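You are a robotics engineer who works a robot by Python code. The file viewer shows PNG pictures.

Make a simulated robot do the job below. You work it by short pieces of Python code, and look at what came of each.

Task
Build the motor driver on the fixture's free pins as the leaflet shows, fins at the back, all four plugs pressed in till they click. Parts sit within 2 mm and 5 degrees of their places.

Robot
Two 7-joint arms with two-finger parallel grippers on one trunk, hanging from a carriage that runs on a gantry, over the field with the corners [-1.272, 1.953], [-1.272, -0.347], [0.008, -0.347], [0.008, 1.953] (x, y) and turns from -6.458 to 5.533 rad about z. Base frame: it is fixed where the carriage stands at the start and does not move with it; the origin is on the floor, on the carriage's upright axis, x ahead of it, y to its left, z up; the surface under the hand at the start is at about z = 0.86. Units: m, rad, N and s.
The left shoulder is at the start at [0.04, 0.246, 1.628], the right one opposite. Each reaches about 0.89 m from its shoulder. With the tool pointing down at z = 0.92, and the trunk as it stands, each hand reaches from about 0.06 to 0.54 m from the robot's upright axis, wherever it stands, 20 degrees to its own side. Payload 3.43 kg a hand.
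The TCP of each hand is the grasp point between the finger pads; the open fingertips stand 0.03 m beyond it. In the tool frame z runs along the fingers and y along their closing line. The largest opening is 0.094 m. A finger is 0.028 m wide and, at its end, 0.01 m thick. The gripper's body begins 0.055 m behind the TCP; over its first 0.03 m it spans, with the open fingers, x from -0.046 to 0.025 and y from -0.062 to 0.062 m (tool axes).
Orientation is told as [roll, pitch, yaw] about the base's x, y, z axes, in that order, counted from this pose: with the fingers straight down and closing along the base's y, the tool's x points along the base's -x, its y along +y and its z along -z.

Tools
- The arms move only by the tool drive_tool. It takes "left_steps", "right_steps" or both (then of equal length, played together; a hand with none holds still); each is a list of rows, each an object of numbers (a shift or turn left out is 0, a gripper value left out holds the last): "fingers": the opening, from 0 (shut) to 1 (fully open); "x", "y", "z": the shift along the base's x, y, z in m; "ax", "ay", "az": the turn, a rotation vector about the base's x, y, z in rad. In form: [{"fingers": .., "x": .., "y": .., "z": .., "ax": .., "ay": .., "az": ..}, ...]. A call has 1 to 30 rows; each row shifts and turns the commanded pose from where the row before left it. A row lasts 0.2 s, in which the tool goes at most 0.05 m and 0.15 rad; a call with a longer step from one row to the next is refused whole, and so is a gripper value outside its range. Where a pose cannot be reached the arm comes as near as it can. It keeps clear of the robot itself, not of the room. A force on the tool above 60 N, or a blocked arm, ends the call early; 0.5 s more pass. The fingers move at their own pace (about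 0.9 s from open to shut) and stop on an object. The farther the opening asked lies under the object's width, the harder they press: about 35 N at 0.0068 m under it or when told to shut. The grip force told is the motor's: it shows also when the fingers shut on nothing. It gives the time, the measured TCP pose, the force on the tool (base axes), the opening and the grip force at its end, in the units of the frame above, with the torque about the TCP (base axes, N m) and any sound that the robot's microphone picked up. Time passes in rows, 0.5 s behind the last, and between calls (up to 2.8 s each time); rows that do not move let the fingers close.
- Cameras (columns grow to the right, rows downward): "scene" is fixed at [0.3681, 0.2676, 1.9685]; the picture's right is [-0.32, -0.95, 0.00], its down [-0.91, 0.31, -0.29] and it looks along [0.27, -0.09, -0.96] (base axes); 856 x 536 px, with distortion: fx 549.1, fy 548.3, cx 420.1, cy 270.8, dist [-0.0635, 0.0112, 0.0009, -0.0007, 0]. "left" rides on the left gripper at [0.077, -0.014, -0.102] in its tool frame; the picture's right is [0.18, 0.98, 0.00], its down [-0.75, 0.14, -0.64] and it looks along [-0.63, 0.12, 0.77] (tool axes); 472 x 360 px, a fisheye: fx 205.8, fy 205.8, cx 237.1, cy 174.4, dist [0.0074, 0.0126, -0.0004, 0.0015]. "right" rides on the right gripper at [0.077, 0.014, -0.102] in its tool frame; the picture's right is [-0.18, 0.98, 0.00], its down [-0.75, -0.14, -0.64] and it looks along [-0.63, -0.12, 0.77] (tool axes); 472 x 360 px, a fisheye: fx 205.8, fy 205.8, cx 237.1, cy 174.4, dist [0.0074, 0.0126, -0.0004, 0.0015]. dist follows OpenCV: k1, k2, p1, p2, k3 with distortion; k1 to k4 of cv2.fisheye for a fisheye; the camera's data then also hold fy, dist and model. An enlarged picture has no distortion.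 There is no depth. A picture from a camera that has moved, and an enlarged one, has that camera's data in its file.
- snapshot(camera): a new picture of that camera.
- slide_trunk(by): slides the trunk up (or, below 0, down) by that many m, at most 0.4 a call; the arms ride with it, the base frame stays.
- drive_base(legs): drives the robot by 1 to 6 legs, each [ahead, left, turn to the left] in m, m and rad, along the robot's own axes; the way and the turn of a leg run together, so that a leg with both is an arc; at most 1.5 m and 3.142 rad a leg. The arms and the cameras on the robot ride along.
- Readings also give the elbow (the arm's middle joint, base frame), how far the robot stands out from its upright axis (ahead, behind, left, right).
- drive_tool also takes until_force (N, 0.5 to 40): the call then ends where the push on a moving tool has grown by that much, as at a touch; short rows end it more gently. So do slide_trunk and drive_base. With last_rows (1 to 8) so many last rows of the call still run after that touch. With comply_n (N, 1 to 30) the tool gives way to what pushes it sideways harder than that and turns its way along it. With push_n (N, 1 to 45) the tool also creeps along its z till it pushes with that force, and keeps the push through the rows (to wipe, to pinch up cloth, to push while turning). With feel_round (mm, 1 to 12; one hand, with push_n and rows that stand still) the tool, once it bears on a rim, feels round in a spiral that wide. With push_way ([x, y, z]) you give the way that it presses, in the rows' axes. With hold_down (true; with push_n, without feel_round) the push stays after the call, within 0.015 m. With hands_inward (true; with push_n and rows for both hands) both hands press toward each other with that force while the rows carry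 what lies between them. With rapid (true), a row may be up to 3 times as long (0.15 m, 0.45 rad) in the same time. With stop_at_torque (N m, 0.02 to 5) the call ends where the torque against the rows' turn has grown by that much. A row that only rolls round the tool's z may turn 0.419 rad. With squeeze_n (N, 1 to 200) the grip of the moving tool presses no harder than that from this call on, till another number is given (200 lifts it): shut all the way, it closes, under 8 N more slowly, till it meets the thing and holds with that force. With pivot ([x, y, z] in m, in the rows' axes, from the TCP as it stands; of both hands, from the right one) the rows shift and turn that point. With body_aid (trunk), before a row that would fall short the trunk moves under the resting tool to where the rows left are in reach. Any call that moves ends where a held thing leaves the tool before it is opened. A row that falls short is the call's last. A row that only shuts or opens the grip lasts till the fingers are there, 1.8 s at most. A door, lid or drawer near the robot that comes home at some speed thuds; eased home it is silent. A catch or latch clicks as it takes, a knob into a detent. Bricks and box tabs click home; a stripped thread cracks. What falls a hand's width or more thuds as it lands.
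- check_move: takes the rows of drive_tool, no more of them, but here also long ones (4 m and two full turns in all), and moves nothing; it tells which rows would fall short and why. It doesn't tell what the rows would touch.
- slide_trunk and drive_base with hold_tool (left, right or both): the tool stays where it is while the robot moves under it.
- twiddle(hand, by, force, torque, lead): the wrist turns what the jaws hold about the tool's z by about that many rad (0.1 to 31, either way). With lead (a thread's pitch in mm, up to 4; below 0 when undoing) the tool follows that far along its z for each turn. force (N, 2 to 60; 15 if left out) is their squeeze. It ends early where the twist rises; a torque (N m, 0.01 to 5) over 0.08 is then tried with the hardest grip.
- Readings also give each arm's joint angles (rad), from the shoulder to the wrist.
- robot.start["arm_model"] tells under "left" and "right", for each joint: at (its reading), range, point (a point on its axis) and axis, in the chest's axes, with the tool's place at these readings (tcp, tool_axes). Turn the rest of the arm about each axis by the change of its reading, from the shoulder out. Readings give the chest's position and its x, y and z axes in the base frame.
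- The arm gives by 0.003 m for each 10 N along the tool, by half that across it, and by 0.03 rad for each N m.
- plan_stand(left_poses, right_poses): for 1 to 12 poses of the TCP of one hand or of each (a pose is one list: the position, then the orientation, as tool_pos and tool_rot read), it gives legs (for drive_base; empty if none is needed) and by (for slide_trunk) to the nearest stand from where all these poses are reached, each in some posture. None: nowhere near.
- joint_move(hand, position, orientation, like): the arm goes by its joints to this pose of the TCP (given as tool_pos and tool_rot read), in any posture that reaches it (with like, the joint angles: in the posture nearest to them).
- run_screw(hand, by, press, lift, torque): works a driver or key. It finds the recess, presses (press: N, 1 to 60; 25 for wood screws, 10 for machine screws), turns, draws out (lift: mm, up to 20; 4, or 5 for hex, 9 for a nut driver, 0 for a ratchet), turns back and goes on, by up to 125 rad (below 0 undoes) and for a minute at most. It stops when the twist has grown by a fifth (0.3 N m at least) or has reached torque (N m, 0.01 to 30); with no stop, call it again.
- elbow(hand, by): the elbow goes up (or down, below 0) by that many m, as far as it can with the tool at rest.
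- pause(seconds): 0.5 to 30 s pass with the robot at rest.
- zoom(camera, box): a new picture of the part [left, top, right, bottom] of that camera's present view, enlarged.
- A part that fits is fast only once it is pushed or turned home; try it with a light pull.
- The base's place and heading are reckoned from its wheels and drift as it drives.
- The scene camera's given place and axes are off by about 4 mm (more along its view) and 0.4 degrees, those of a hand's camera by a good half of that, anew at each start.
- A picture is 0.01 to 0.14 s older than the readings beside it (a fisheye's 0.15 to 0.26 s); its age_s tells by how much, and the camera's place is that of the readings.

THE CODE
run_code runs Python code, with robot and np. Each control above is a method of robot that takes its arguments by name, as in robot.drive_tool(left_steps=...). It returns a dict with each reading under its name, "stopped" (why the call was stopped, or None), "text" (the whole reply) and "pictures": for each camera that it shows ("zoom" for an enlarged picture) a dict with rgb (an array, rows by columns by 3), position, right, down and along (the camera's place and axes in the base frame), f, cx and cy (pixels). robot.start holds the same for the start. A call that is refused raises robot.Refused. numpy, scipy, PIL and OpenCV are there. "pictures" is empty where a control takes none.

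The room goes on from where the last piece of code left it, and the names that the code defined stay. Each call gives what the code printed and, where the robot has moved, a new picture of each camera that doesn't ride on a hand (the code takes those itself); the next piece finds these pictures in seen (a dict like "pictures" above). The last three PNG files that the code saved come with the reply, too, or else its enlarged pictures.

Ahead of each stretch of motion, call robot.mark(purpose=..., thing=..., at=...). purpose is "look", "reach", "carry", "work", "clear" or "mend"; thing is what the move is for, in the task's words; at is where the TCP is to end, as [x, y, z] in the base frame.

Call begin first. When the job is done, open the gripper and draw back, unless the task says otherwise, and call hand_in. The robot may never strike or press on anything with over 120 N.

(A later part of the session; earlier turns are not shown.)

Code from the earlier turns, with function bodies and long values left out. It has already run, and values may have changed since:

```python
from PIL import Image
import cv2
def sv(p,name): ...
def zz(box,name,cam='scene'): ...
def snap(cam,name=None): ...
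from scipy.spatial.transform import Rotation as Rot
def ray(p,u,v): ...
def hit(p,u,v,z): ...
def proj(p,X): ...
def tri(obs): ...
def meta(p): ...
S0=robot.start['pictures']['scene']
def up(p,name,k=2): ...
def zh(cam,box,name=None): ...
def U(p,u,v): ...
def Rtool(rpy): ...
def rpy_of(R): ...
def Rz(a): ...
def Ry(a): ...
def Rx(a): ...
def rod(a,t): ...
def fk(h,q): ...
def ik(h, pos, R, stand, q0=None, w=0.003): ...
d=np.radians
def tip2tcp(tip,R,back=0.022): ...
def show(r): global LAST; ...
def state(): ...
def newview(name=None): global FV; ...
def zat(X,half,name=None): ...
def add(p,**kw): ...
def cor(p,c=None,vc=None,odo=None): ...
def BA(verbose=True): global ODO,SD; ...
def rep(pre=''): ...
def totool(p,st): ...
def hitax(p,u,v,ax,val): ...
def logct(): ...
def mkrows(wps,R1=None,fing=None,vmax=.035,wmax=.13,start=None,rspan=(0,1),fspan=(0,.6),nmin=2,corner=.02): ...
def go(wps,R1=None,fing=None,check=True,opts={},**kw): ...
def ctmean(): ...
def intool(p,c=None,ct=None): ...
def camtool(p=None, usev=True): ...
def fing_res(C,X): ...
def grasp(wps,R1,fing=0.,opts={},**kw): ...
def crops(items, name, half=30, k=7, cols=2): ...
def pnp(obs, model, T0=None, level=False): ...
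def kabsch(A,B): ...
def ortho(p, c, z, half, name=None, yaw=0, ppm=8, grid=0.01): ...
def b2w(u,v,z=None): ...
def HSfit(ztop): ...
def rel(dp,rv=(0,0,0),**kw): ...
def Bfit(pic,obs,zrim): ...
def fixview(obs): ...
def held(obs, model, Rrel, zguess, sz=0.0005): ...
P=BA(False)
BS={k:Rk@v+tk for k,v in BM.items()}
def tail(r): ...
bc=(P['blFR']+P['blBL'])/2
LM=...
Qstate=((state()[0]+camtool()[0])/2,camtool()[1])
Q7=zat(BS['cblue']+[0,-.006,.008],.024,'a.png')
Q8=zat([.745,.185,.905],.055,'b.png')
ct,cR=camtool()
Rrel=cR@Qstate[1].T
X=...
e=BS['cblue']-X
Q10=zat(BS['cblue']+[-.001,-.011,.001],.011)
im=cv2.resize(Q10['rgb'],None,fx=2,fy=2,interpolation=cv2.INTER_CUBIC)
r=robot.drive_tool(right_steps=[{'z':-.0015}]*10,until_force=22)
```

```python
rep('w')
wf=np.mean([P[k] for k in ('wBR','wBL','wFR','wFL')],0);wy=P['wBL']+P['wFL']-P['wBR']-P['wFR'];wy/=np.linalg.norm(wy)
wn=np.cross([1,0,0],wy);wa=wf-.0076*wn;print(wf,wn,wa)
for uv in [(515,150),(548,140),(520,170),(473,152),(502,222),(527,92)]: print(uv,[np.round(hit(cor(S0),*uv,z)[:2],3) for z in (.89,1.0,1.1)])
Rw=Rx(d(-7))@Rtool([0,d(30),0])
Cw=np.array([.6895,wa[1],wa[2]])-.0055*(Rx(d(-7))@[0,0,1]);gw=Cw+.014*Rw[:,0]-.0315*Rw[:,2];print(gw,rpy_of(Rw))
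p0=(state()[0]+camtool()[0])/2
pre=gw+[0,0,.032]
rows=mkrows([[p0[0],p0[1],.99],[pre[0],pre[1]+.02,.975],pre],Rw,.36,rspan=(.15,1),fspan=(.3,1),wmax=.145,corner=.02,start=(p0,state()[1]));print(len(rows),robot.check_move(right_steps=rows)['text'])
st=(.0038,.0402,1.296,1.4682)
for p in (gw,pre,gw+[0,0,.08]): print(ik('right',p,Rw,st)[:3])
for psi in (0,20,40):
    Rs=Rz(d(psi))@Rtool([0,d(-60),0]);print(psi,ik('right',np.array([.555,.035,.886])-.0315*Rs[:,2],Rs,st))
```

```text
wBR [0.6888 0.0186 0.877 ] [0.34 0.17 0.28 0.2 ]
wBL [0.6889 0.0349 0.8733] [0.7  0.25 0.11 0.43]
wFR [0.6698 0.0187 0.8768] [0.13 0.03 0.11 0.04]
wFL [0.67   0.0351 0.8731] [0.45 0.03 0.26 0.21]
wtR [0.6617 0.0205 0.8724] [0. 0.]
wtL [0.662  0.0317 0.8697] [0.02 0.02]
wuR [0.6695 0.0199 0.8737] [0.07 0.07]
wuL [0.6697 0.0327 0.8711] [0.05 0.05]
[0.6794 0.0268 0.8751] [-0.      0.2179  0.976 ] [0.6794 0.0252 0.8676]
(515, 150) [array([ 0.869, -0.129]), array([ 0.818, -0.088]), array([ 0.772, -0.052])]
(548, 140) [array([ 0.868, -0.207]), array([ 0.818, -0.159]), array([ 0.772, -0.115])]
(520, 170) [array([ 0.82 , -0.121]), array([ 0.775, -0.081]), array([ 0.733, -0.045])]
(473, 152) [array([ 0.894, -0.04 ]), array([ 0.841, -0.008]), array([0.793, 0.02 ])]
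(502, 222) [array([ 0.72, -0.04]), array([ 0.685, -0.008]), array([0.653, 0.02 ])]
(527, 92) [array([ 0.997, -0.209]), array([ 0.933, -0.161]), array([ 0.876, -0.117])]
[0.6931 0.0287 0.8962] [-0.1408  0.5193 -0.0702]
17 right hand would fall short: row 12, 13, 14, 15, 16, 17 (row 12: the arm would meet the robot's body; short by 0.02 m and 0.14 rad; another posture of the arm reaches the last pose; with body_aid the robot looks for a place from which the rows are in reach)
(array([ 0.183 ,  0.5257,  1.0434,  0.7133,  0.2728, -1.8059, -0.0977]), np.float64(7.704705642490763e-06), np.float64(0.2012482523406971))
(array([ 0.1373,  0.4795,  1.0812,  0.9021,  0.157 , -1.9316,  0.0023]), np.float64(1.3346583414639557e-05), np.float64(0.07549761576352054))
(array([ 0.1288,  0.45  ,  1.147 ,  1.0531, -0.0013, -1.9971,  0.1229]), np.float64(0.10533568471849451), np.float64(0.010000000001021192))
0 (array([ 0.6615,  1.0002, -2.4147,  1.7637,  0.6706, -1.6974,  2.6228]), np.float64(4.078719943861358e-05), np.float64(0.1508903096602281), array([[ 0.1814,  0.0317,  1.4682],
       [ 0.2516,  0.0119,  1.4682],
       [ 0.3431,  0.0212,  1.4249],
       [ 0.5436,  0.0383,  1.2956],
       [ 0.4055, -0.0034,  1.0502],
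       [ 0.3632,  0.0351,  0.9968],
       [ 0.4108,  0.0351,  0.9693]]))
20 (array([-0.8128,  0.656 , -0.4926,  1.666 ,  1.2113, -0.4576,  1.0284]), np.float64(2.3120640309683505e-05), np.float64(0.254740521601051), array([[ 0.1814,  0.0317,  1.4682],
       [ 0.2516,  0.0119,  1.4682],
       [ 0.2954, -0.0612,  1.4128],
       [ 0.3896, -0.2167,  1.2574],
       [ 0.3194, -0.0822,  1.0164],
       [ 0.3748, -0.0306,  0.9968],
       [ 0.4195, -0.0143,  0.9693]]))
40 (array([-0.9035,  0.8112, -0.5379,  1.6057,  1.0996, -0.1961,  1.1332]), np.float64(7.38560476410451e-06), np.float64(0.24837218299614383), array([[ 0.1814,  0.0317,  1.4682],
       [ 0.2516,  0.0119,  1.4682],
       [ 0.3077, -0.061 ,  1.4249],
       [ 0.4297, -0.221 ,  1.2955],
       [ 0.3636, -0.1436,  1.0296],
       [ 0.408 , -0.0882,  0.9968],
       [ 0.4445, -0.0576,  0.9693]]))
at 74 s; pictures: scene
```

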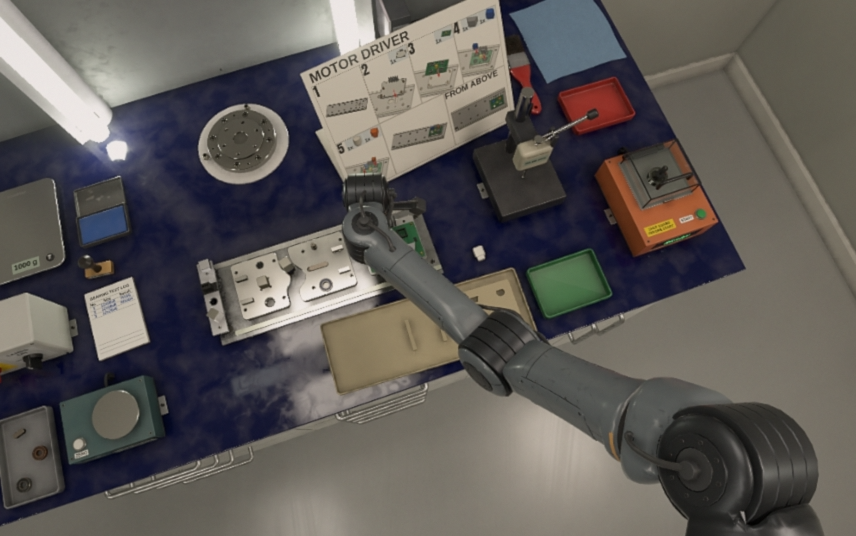

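```python
from scipy.spatial.transform import Slerp
from scipy.ndimage import uniform_filter1d
def mkrows2(wps,fing=None,vmax=.03,wmax=.14,start=None,fspan=0,sm=1.0):
    p0,Ra=state() if start is None else start
    ps=[p0]+[np.array(w[0],float) for w in wps];Rs=[Ra]+[w[1] for w in wps]
    T=[0]
    for i in range(1,len(ps)): T.append(T[-1]+max(np.linalg.norm(ps[i]-ps[i-1])/(wps[i-1][2] if len(wps[i-1])>2 else vmax),np.linalg.norm(Rot.from_matrix(Rs[i]@Rs[i-1].T).as_rotvec())/wmax,.5))
    T=np.array(T);n=int(np.ceil(T[-1]+2*sm));sl=Slerp(T,Rot.from_matrix(Rs));X=[];Q=[]
    for t in np.linspace(-sm,T[-1]+sm,n+1):
        tt=np.clip(t+np.linspace(-sm,sm,15),0,T[-1]);X.append([np.interp(tt,T,np.array(ps)[:,k]).mean() for k in range(3)]);Q.append(sl(tt).mean())
    rows=[]
    for i in range(n):
        row=dict(zip(('x','y','z','ax','ay','az'),map(float,np.r_[np.array(X[i+1])-X[i],(Q[i+1]*Q[i].inv()).as_rotvec()])))
        if fing is not None and (i+1)/n>fspan: row['fingers']=float(fing)
        rows.append(row)
    return rows
def wgrasp(pitch,roll=-7,h=.0055):
    R=Rx(d(roll))@Rtool([0,d(pitch),0]);C=np.array([.6895,wa[1],wa[2]])-h*(Rx(d(roll))@[0,0,1]);return C+.014*R[:,0]-.0315*R[:,2],R
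Rn=state()[1]
for pitch in (30,26,22):
    gw,Rw=wgrasp(pitch)
    rows=mkrows2([([p0[0],p0[1],.985],Rn),([gw[0],gw[1]+.03,.965],Rtool([d(-4),d(8),0])),(gw+[0,0,.026],Rw),(gw,Rw)],start=(p0,Rn))
    print(pitch,len(rows),robot.check_move(right_steps=rows)['text'])
```

```text
30 19 every row is in reach
26 18 every row is in reach
22 18 every row is in reach
at 74 s; pictures: scene
```

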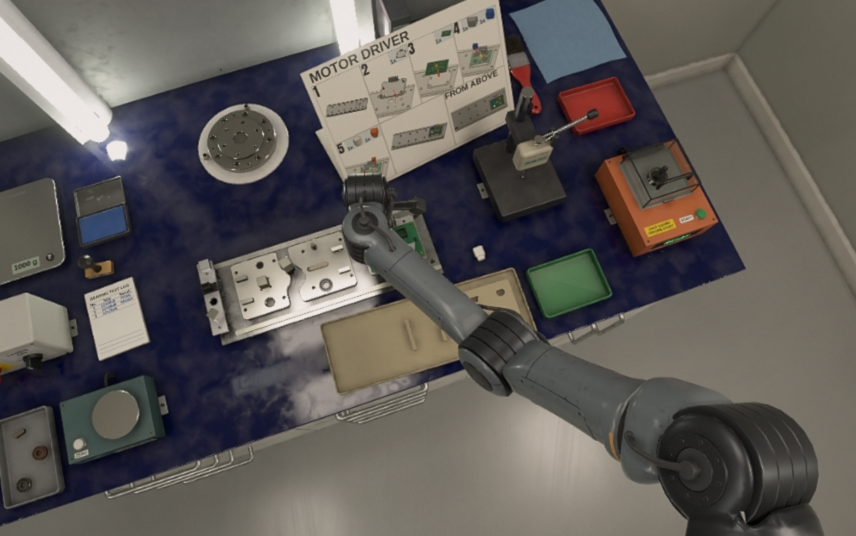

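```python
gw,Rw=wgrasp(30)
def longrows(wps,start):
    rows=[];p,R=start
    for w in wps:
        rows.append(dict(zip(('x','y','z','ax','ay','az'),map(float,np.r_[np.array(w[0])-p,Rot.from_matrix(w[1]@R.T).as_rotvec()]))));p,R=np.array(w[0]),w[1]
    return rows
base=[([p0[0],p0[1],.985],Rn),([gw[0],gw[1]+.03,.965],Rtool([d(-4),d(8),0])),(gw+[0,0,.024],Rw)]
for psi,pt in ((20,[.555,.035,.886]),(0,[.575,.04,.886]),(35,[.555,.035,.886]),(30,[.56,.29,.878]),(0,[.58,.29,.878])):
    Rs=Rz(d(psi))@Rtool([0,d(-60),0]);gs=np.array(pt)-.0315*Rs[:,2]
    print(psi,pt,robot.check_move(right_steps=longrows(base+[(gw,Rw),(gw+[0,0,.02],Rw),(gs+[0,0,.045],Rs),(gs,Rs)],(p0,Rn)))['text'])
```

```text
20 [0.555, 0.035, 0.886] every row is in reach
0 [0.575, 0.04, 0.886] every row is in reach
35 [0.555, 0.035, 0.886] right hand would fall short: row 6 (row 6: the arm would meet the robot's body; short by 0.053 m and 0.541 rad; another posture of the arm reaches the last pose; with body_aid the robot looks for a place from which the rows are in reach)
30 [0.56, 0.29, 0.878] every row is in reach
0 [0.58, 0.29, 0.878] every row is in reach
at 74 s; pictures: scene
```

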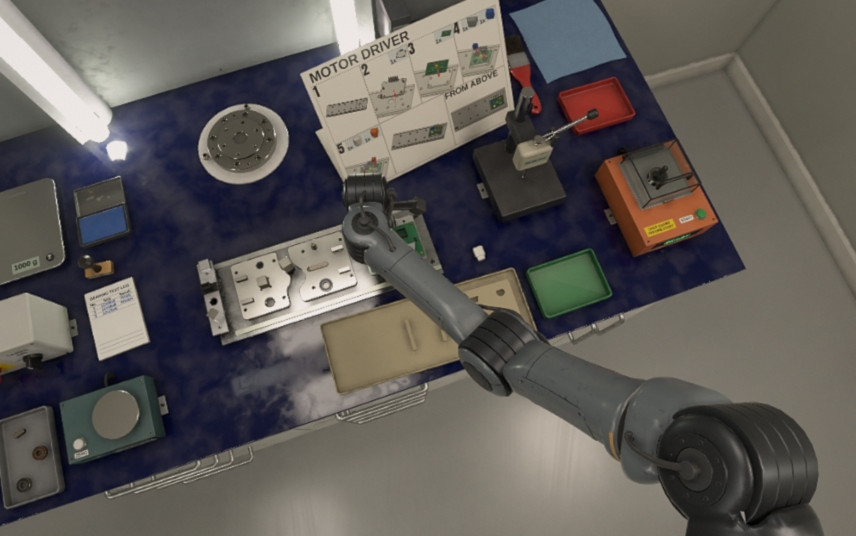

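```python
def go2(wps,opts={},**kw):
    rows=mkrows2(wps,**kw);c=robot.check_move(right_steps=rows)['text']
    if 'every row is in reach' not in c: print('NOT MOVED',c);return None
    r=robot.drive_tool(right_steps=rows,**opts);show(r);tail(r);return r
robot.mark(purpose='clear',thing='blue plug',at=[float(p0[0]),float(p0[1]),0.985])
r=robot.drive_tool(right_steps=[{'fingers':.25}]);show(r)
robot.mark(purpose='reach',thing='white plug',at=[float(a) for a in gw])
go2([([p0[0],p0[1],.985],Rn,.014)]+base[1:],fing=.37,fspan=.35,start=(p0,Rn))
newview('c.png');logct();print(camtool()[0],rpy_of(camtool()[1]))
W1=zat([.677,.026,.872],.025,'a.png');SQ2=zz([355,205,450,280],'b.png');SQ2['cam']='scene'
```

```text
stopped None t 75.4
  right_tool_pos [0.7594, 0.2251, 0.9438]
  right_tool_rot [0.001, -0.001, 1.571]
  right_ft_force [1.1, -0.9, -0.6]
  right_wrist_torque [-0.03, -0.02, 0.0]
  right_gripper_width 0.0234
  right_grasp_force 0.0
  right_joint angles [0.466, 0.38, 0.794, 0.881, 0.71, -1.436, -1.838]
  chest position [0.0037, 0.0385, 1.4682]
stopped None t 81.6
  right_tool_pos [0.6927, 0.029, 0.9195]
  right_tool_rot [-0.142, 0.519, -0.073]
  right_ft_force [0.3, -0.1, 0.2]
  right_wrist_torque [0.02, -0.04, -0.01]
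  right_gripper_width 0.0346
  right_grasp_force 0.1
  right_joint angles [0.175, 0.497, 1.255, 0.827, -0.38, -1.901, 0.435]
  chest position [0.0036, 0.0385, 1.468]
["right joints allow a turn about the tool's z of: [3.84, 0.0]"]
[0.6924 0.0285 0.9191] [-0.1414  0.5193 -0.0709]
at 82 s; pictures: scene, c.png, a.png, b.png
```

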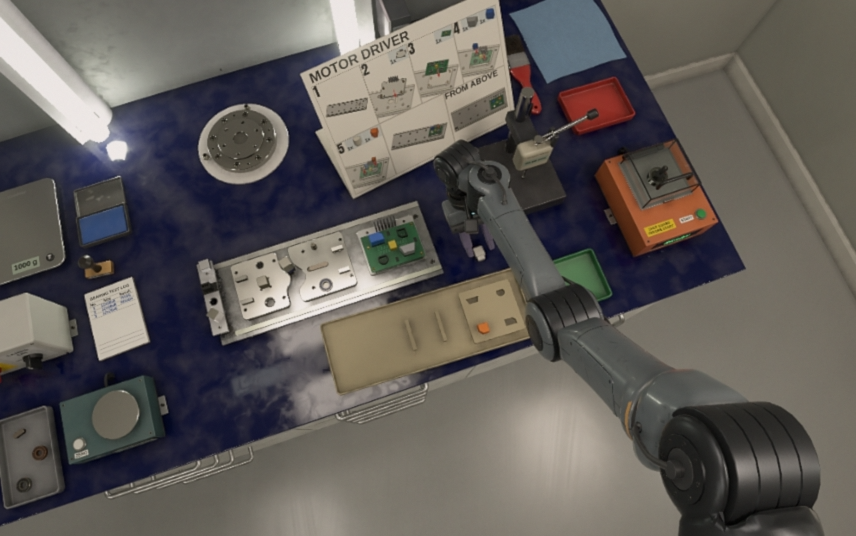

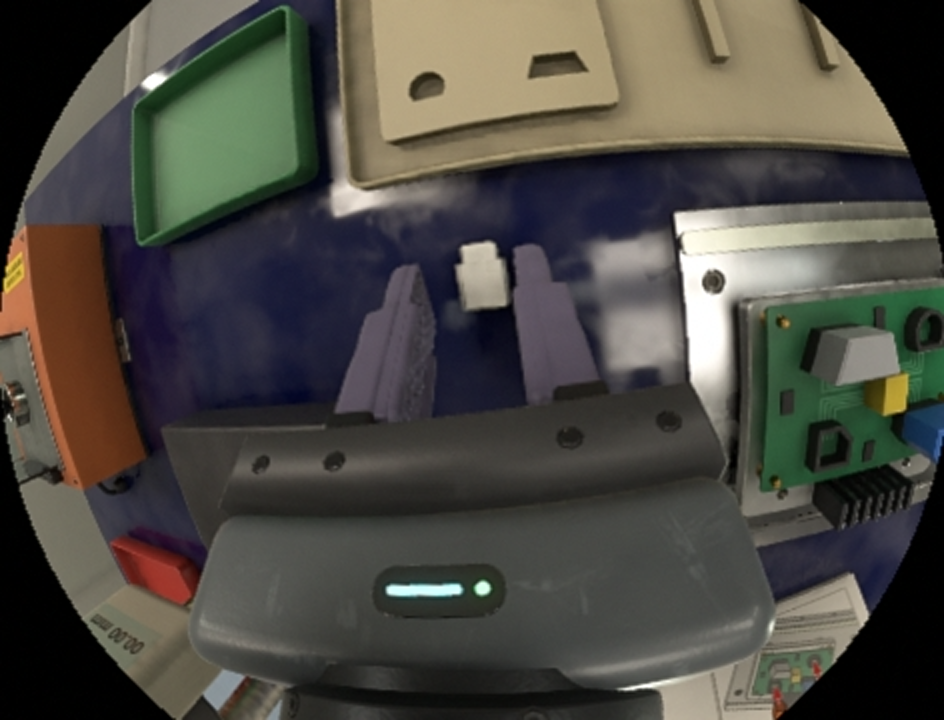

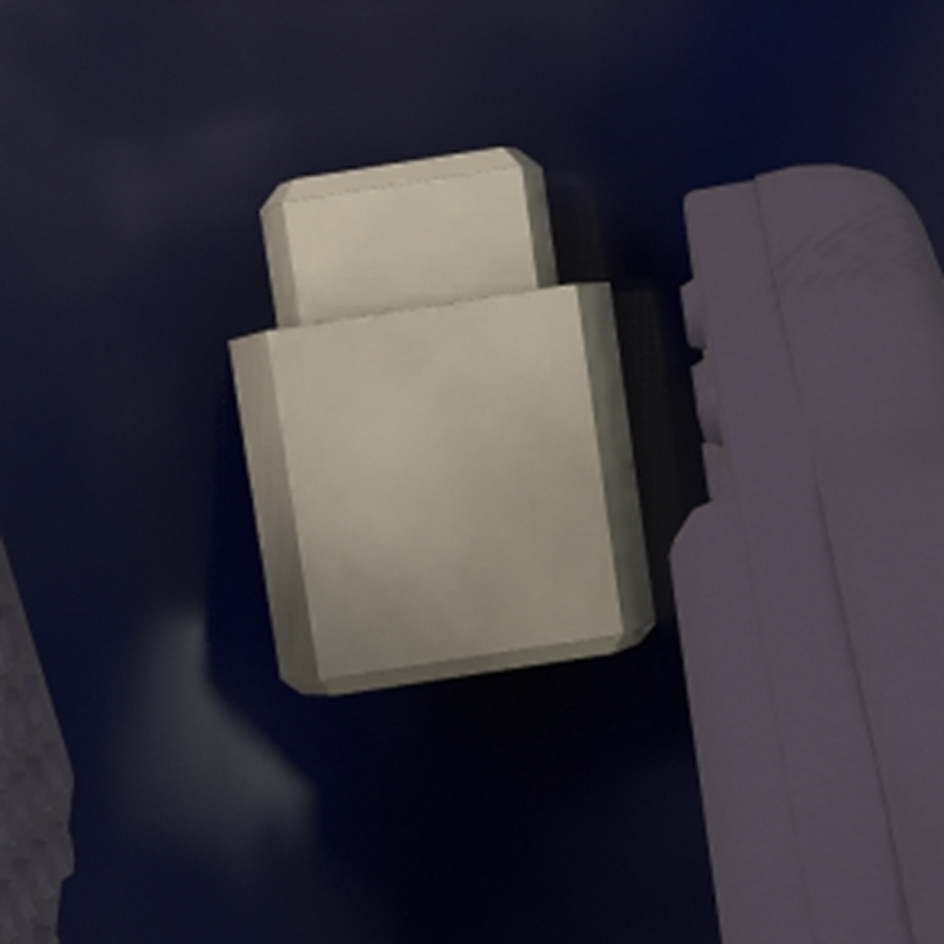

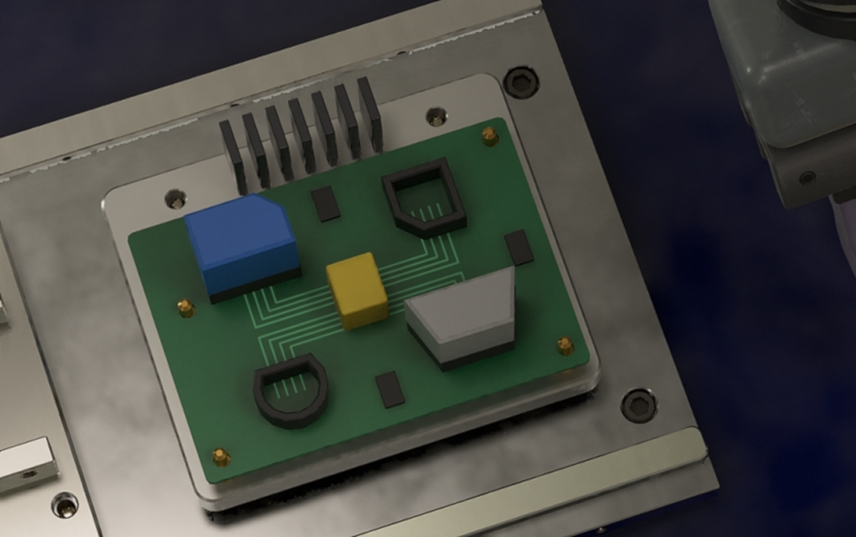

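```python
W2=zat([.72,.15,.89],.05)
fixview([(W1,P[k],uv) for k,uv in dict(wFR=(268,331),wFL=(578,284),wBR=(320,680),wBL=(622,635),wtR=(293,178),wtL=(505,147)).items()]);print(camtool()[0],gw)
ps=(state()[0]+camtool()[0])/2
r=go([gw],Rw,start=camtool(),vmax=.005,opts={'until_force':3})
newview();logct();print(camtool()[0],rpy_of(camtool()[1]))
W3=zat([.677,.026,.872],.028,'a.png');zz([455,230,503,270],'b.png');
```

```text
view fix [ 2.71  1.2  -0.32  0.18 -0.17  0.46] res [-0.2  0.2 -0.7 -0.2  0.8  0.7  1.1 -0.7  0.3 -0.1 -0.9  0.3]
[0.6951 0.0298 0.9188] [0.6931 0.0287 0.8962]
stopped None t 83.4
  right_tool_pos [0.6912, 0.0282, 0.8959]
  right_tool_rot [-0.142, 0.518, -0.071]
  right_ft_force [-0.4, 0.1, -0.5]
  right_wrist_torque [0.0, -0.03, 0.01]
  right_gripper_width 0.0346
  right_grasp_force 0.0
  right_joint angles [0.168, 0.525, 1.223, 0.723, -0.36, -1.813, 0.426]
  chest position [0.0037, 0.0385, 1.468]
[0.6914 0.0273 0.8965] [-0.1415  0.5166 -0.0708]
at 83 s; pictures: scene, a.png, b.png
```

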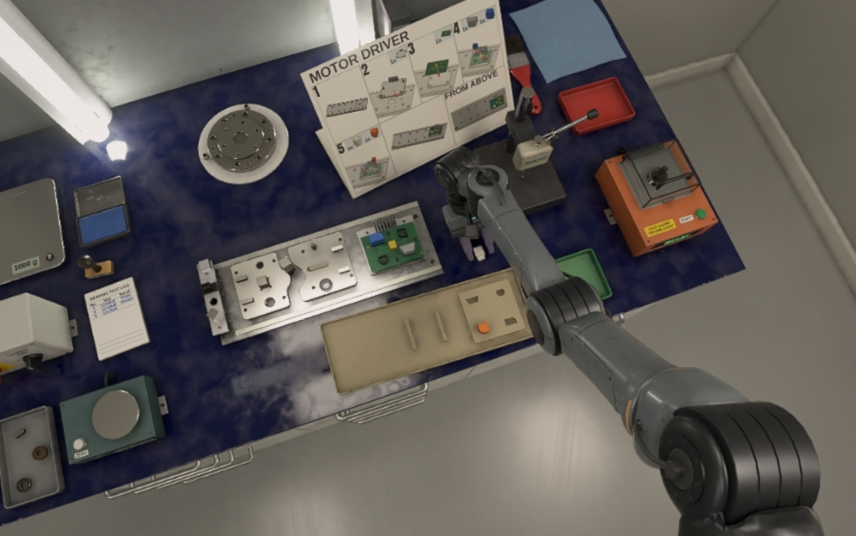

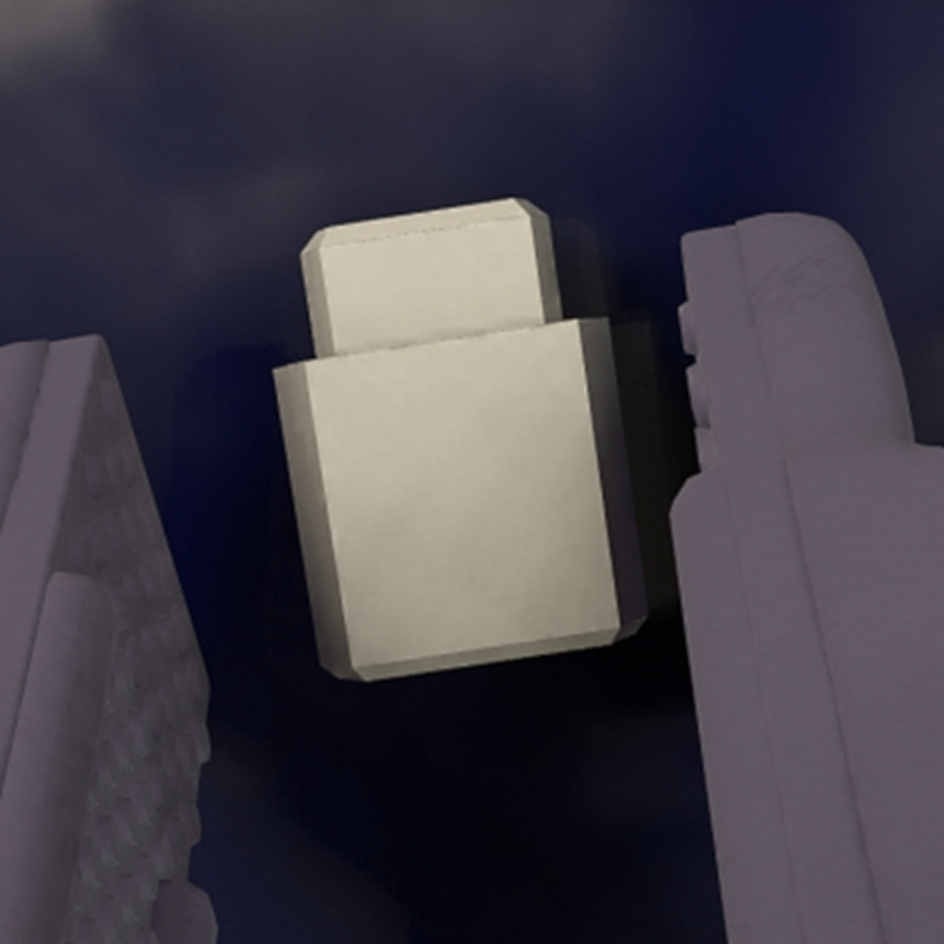

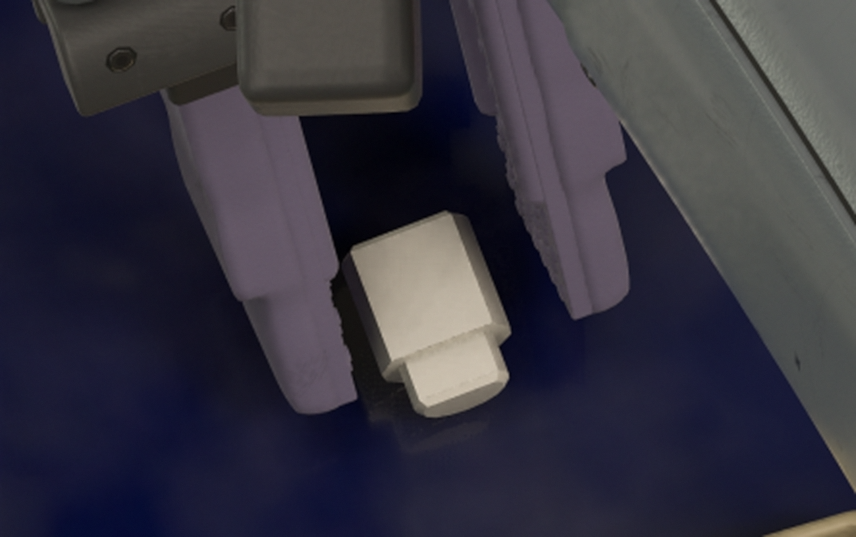

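```python
r=robot.drive_tool(right_steps=[{'fingers':0}]);show(r)
newview();logct();print(camtool()[0],rpy_of(camtool()[1]))
W4=zat([.677,.026,.872],.022,'a.png');SW4=zz([455,230,503,270],'b.png');SW4['cam']='scene';Wstate=camtool()
```

```text
stopped None t 84.4
  right_tool_pos [0.6907, 0.0283, 0.8957]
  right_tool_rot [-0.142, 0.518, -0.071]
  right_ft_force [-0.1, 0.5, -0.5]
  right_wrist_torque [-0.01, 0.01, 0.02]
  right_gripper_width 0.0196
  right_grasp_force 34.7
  right_joint angles [0.168, 0.525, 1.225, 0.724, -0.36, -1.815, 0.426]
  chest position [0.0037, 0.0385, 1.468]
[0.6908 0.0275 0.8963] [-0.1415  0.5173 -0.0707]
at 84 s; pictures: scene, a.png, b.png
```

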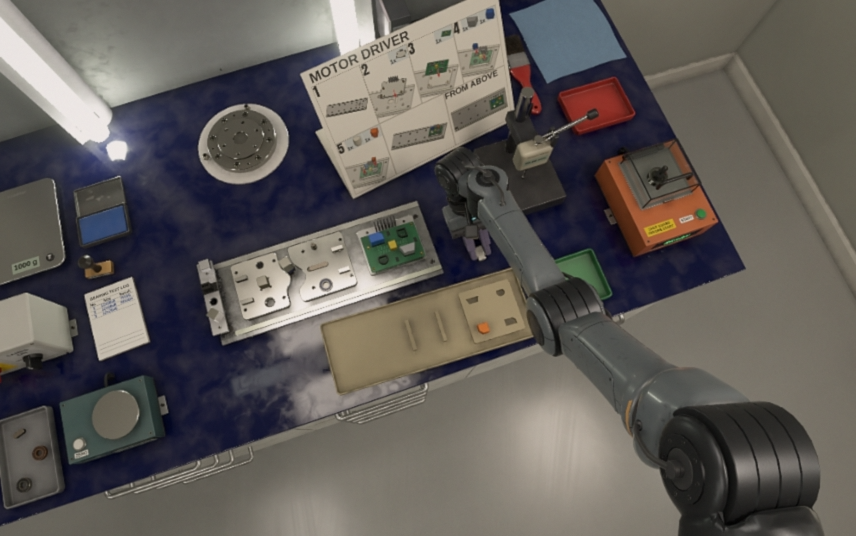

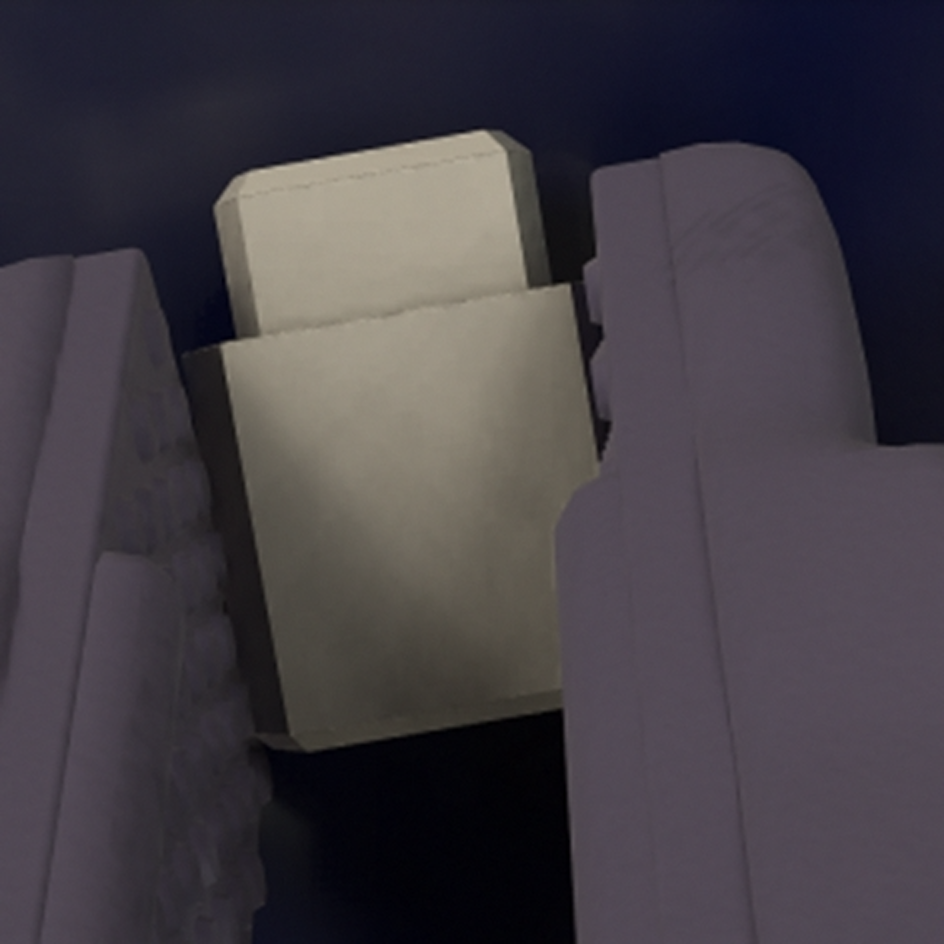

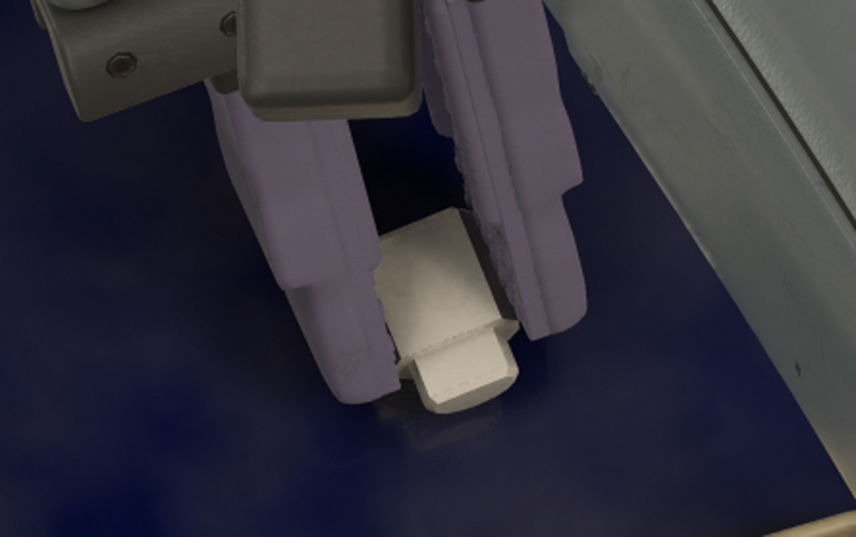

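```python
Et=Rw.T@(np.array([.6617,.0243,.8676])-gw);print(Et)
Rs=Rz(d(20))@Rtool([0,d(-60),0]);stand=np.array([.558,.035,.870]);gs=stand-Rs@Et;print(gs,gs+Rs@[.077,.014,-.102])
robot.mark(purpose='carry',thing='white plug',at=[float(a) for a in gs])
p1,R1=state()
r=go2([(p1+[-.002,0,.02],Rx(d(-6))@Rtool([0,d(27),0]),.009),(gs+[0,0,.04],Rs),(gs+[0,0,.008],Rs,.011)],wmax=.12)
newview('c.png');logct();print(camtool()[0],rpy_of(camtool()[1]))
W5=zat(stand+[0,0,.018],.03,'a.png');SW5=zz([465,280,525,335],'b.png');SW5['cam']='scene'
```

```text
[ 0.0128 -0.0009  0.0408]
[0.5305 0.0259 0.9014] [ 0.4065 -0.0043  0.8857]
stopped None t 89.6
  right_tool_pos [0.532, 0.0246, 0.9118]
  right_tool_rot [0.001, -1.047, 0.349]
  right_ft_force [0.5, 0.1, 0.3]
  right_wrist_torque [-0.01, 0.03, -0.01]
  right_gripper_width 0.0196
  right_grasp_force 34.2
  right_joint angles [-0.838, -0.183, 0.44, 1.806, 0.323, -0.052, 0.442]
  chest position [0.0037, 0.0385, 1.4687]
["right joints allow a turn about the tool's z of: [0.0, -4.014]"]
[0.5309 0.0238 0.91  ] [ 0.0007 -1.046   0.3495]
at 90 s; pictures: scene, c.png, a.png, b.png
```

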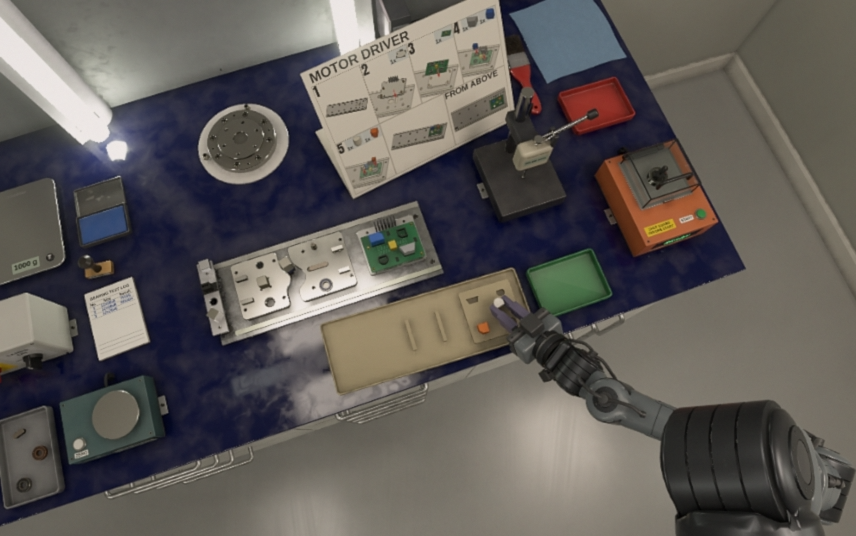

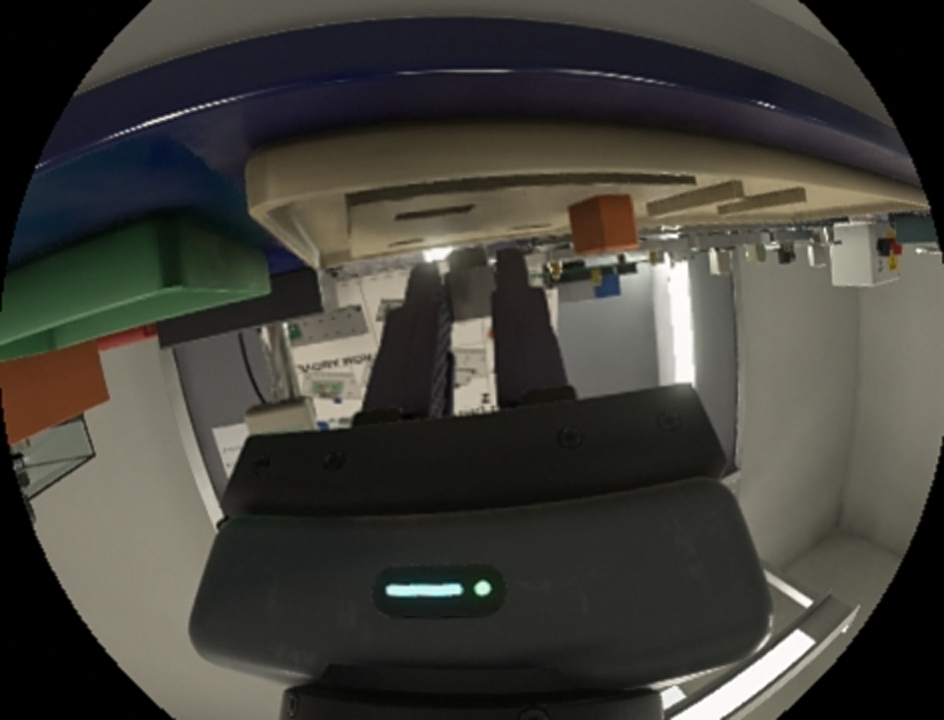

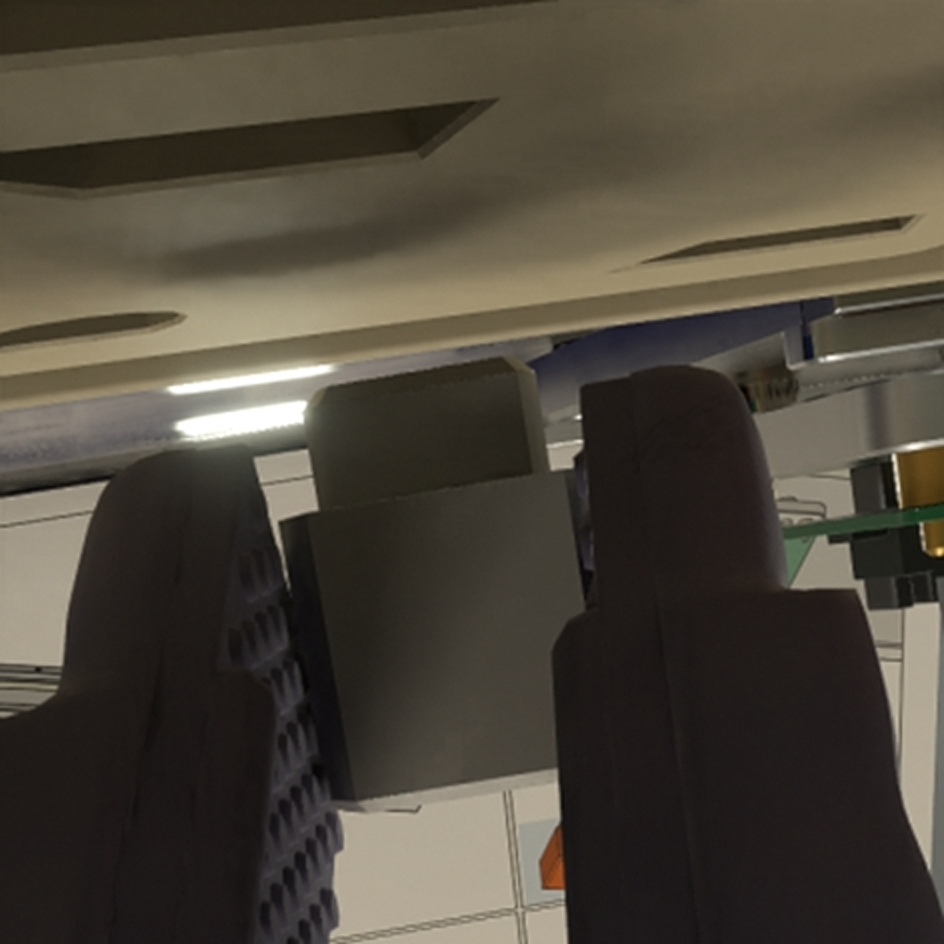

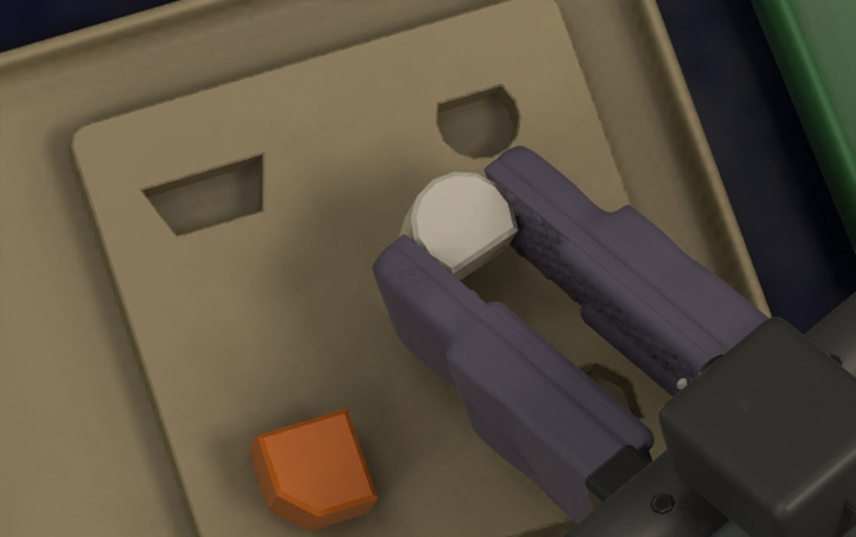

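```python
r=rel([0,0,-.013],vmax=.0022,opts={'until_force':2.5});tail(r)
newview();logct();print(camtool()[0],rpy_of(camtool()[1]))
W6=zat(stand+[0,0,.012],.026);im=cv2.resize(W6['rgb'],None,fx=2,fy=2,interpolation=cv2.INTER_CUBIC);Image.fromarray((255*(im/255.)**.55).astype(np.uint8)).save('a.png')
W7=zat([.73,.19,.90],.06);im=cv2.resize(W7['rgb'][::-1,::-1],None,fx=2,fy=2,interpolation=cv2.INTER_CUBIC);Image.fromarray((255*(im/255.)**.6).astype(np.uint8)).save('b.png')
```

```text
stopped stopped in row 7 (right hand): the force on the tool changed by as much as was asked; the commanded pose now lies on the row's line, as far along as the tool got t 91.5
  right_tool_pos [0.5316, 0.0261, 0.9027]
  right_tool_rot [0.001, -1.047, 0.349]
  right_ft_force [-0.1, 0.5, 1.2]
  right_wrist_torque [0.01, 0.0, 0.02]
  right_gripper_width 0.0196
  right_grasp_force 35.3
  right_joint angles [-0.819, -0.178, 0.442, 1.773, 0.325, -0.04, 0.443]
  chest position [0.0037, 0.0385, 1.4687]
["right joints allow a turn about the tool's z of: [0.0, -4.014]", "stopped in row 7 (right hand): the force on the tool changed by as much as was asked; the commanded pose now lies on the row's line, as far along as the tool got"]
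[0.5324 0.0264 0.9024] [ 0.0011 -1.0474  0.347 ]
at 92 s; pictures: scene, a.png, b.png
```

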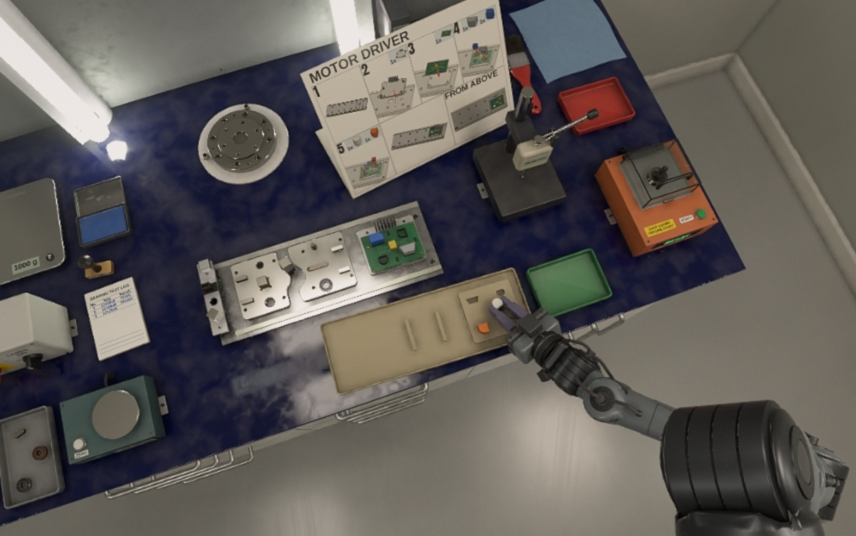

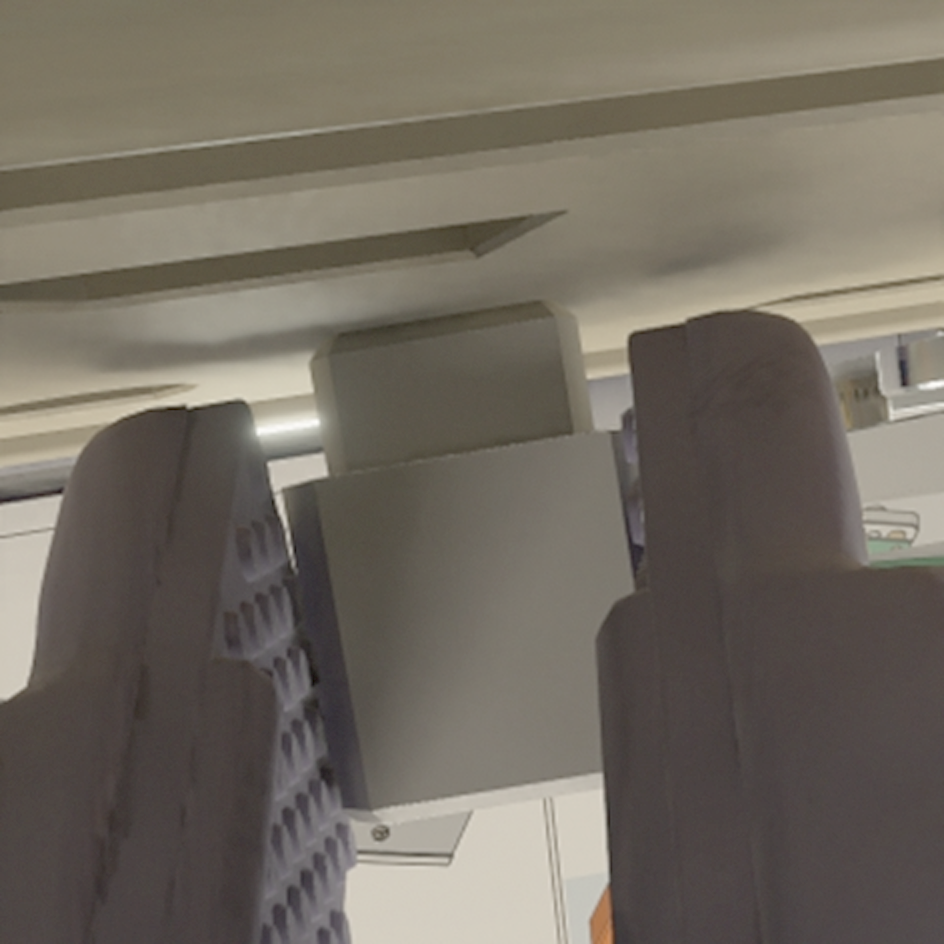

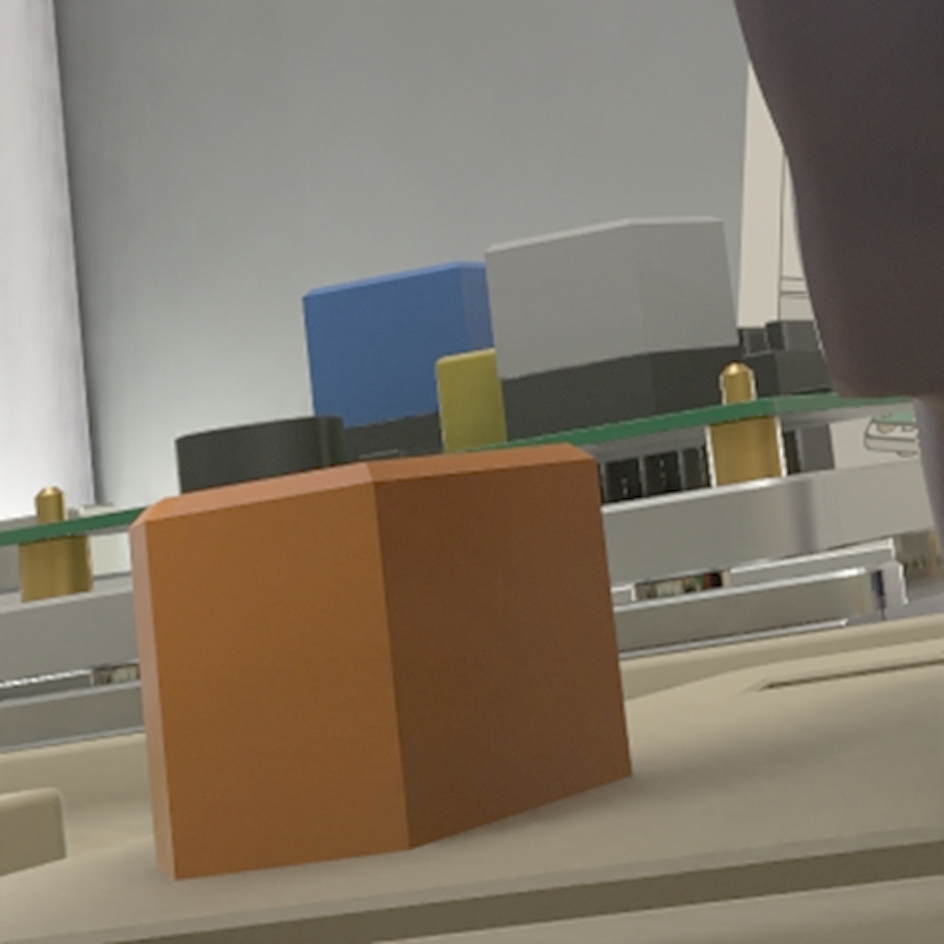

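```python
robot.mark(purpose='clear',thing='white plug',at=[0.525,0.024,0.94])
r=robot.drive_tool(right_steps=[{'fingers':.255},{'fingers':.35}]);show(r);tail(r)
newview();logct()
W8=zat(stand+[0,0,.014],.026);im=cv2.resize(W8['rgb'],None,fx=2,fy=2,interpolation=cv2.INTER_CUBIC);Image.fromarray((255*(im/255.)**.55).astype(np.uint8)).save('a.png')
SW8=zz([465,280,525,335],'b.png');SW8['cam']='scene'
ortho(SW8,stand,.898,.025,'c.png',ppm=16,grid=.005);
```

```text
stopped None t 92.3
  right_tool_pos [0.5316, 0.026, 0.9027]
  right_tool_rot [0.001, -1.047, 0.349]
  right_ft_force [0.5, -0.2, 0.0]
  right_wrist_torque [-0.01, -0.02, 0.0]
  right_gripper_width 0.0333
  right_grasp_force 0.1
  right_joint angles [-0.819, -0.176, 0.442, 1.773, 0.325, -0.04, 0.443]
  chest position [0.0037, 0.0385, 1.4687]
["right joints allow a turn about the tool's z of: [0.0, -4.014]"]
at 92 s; pictures: scene, a.png, b.png, c.png
```

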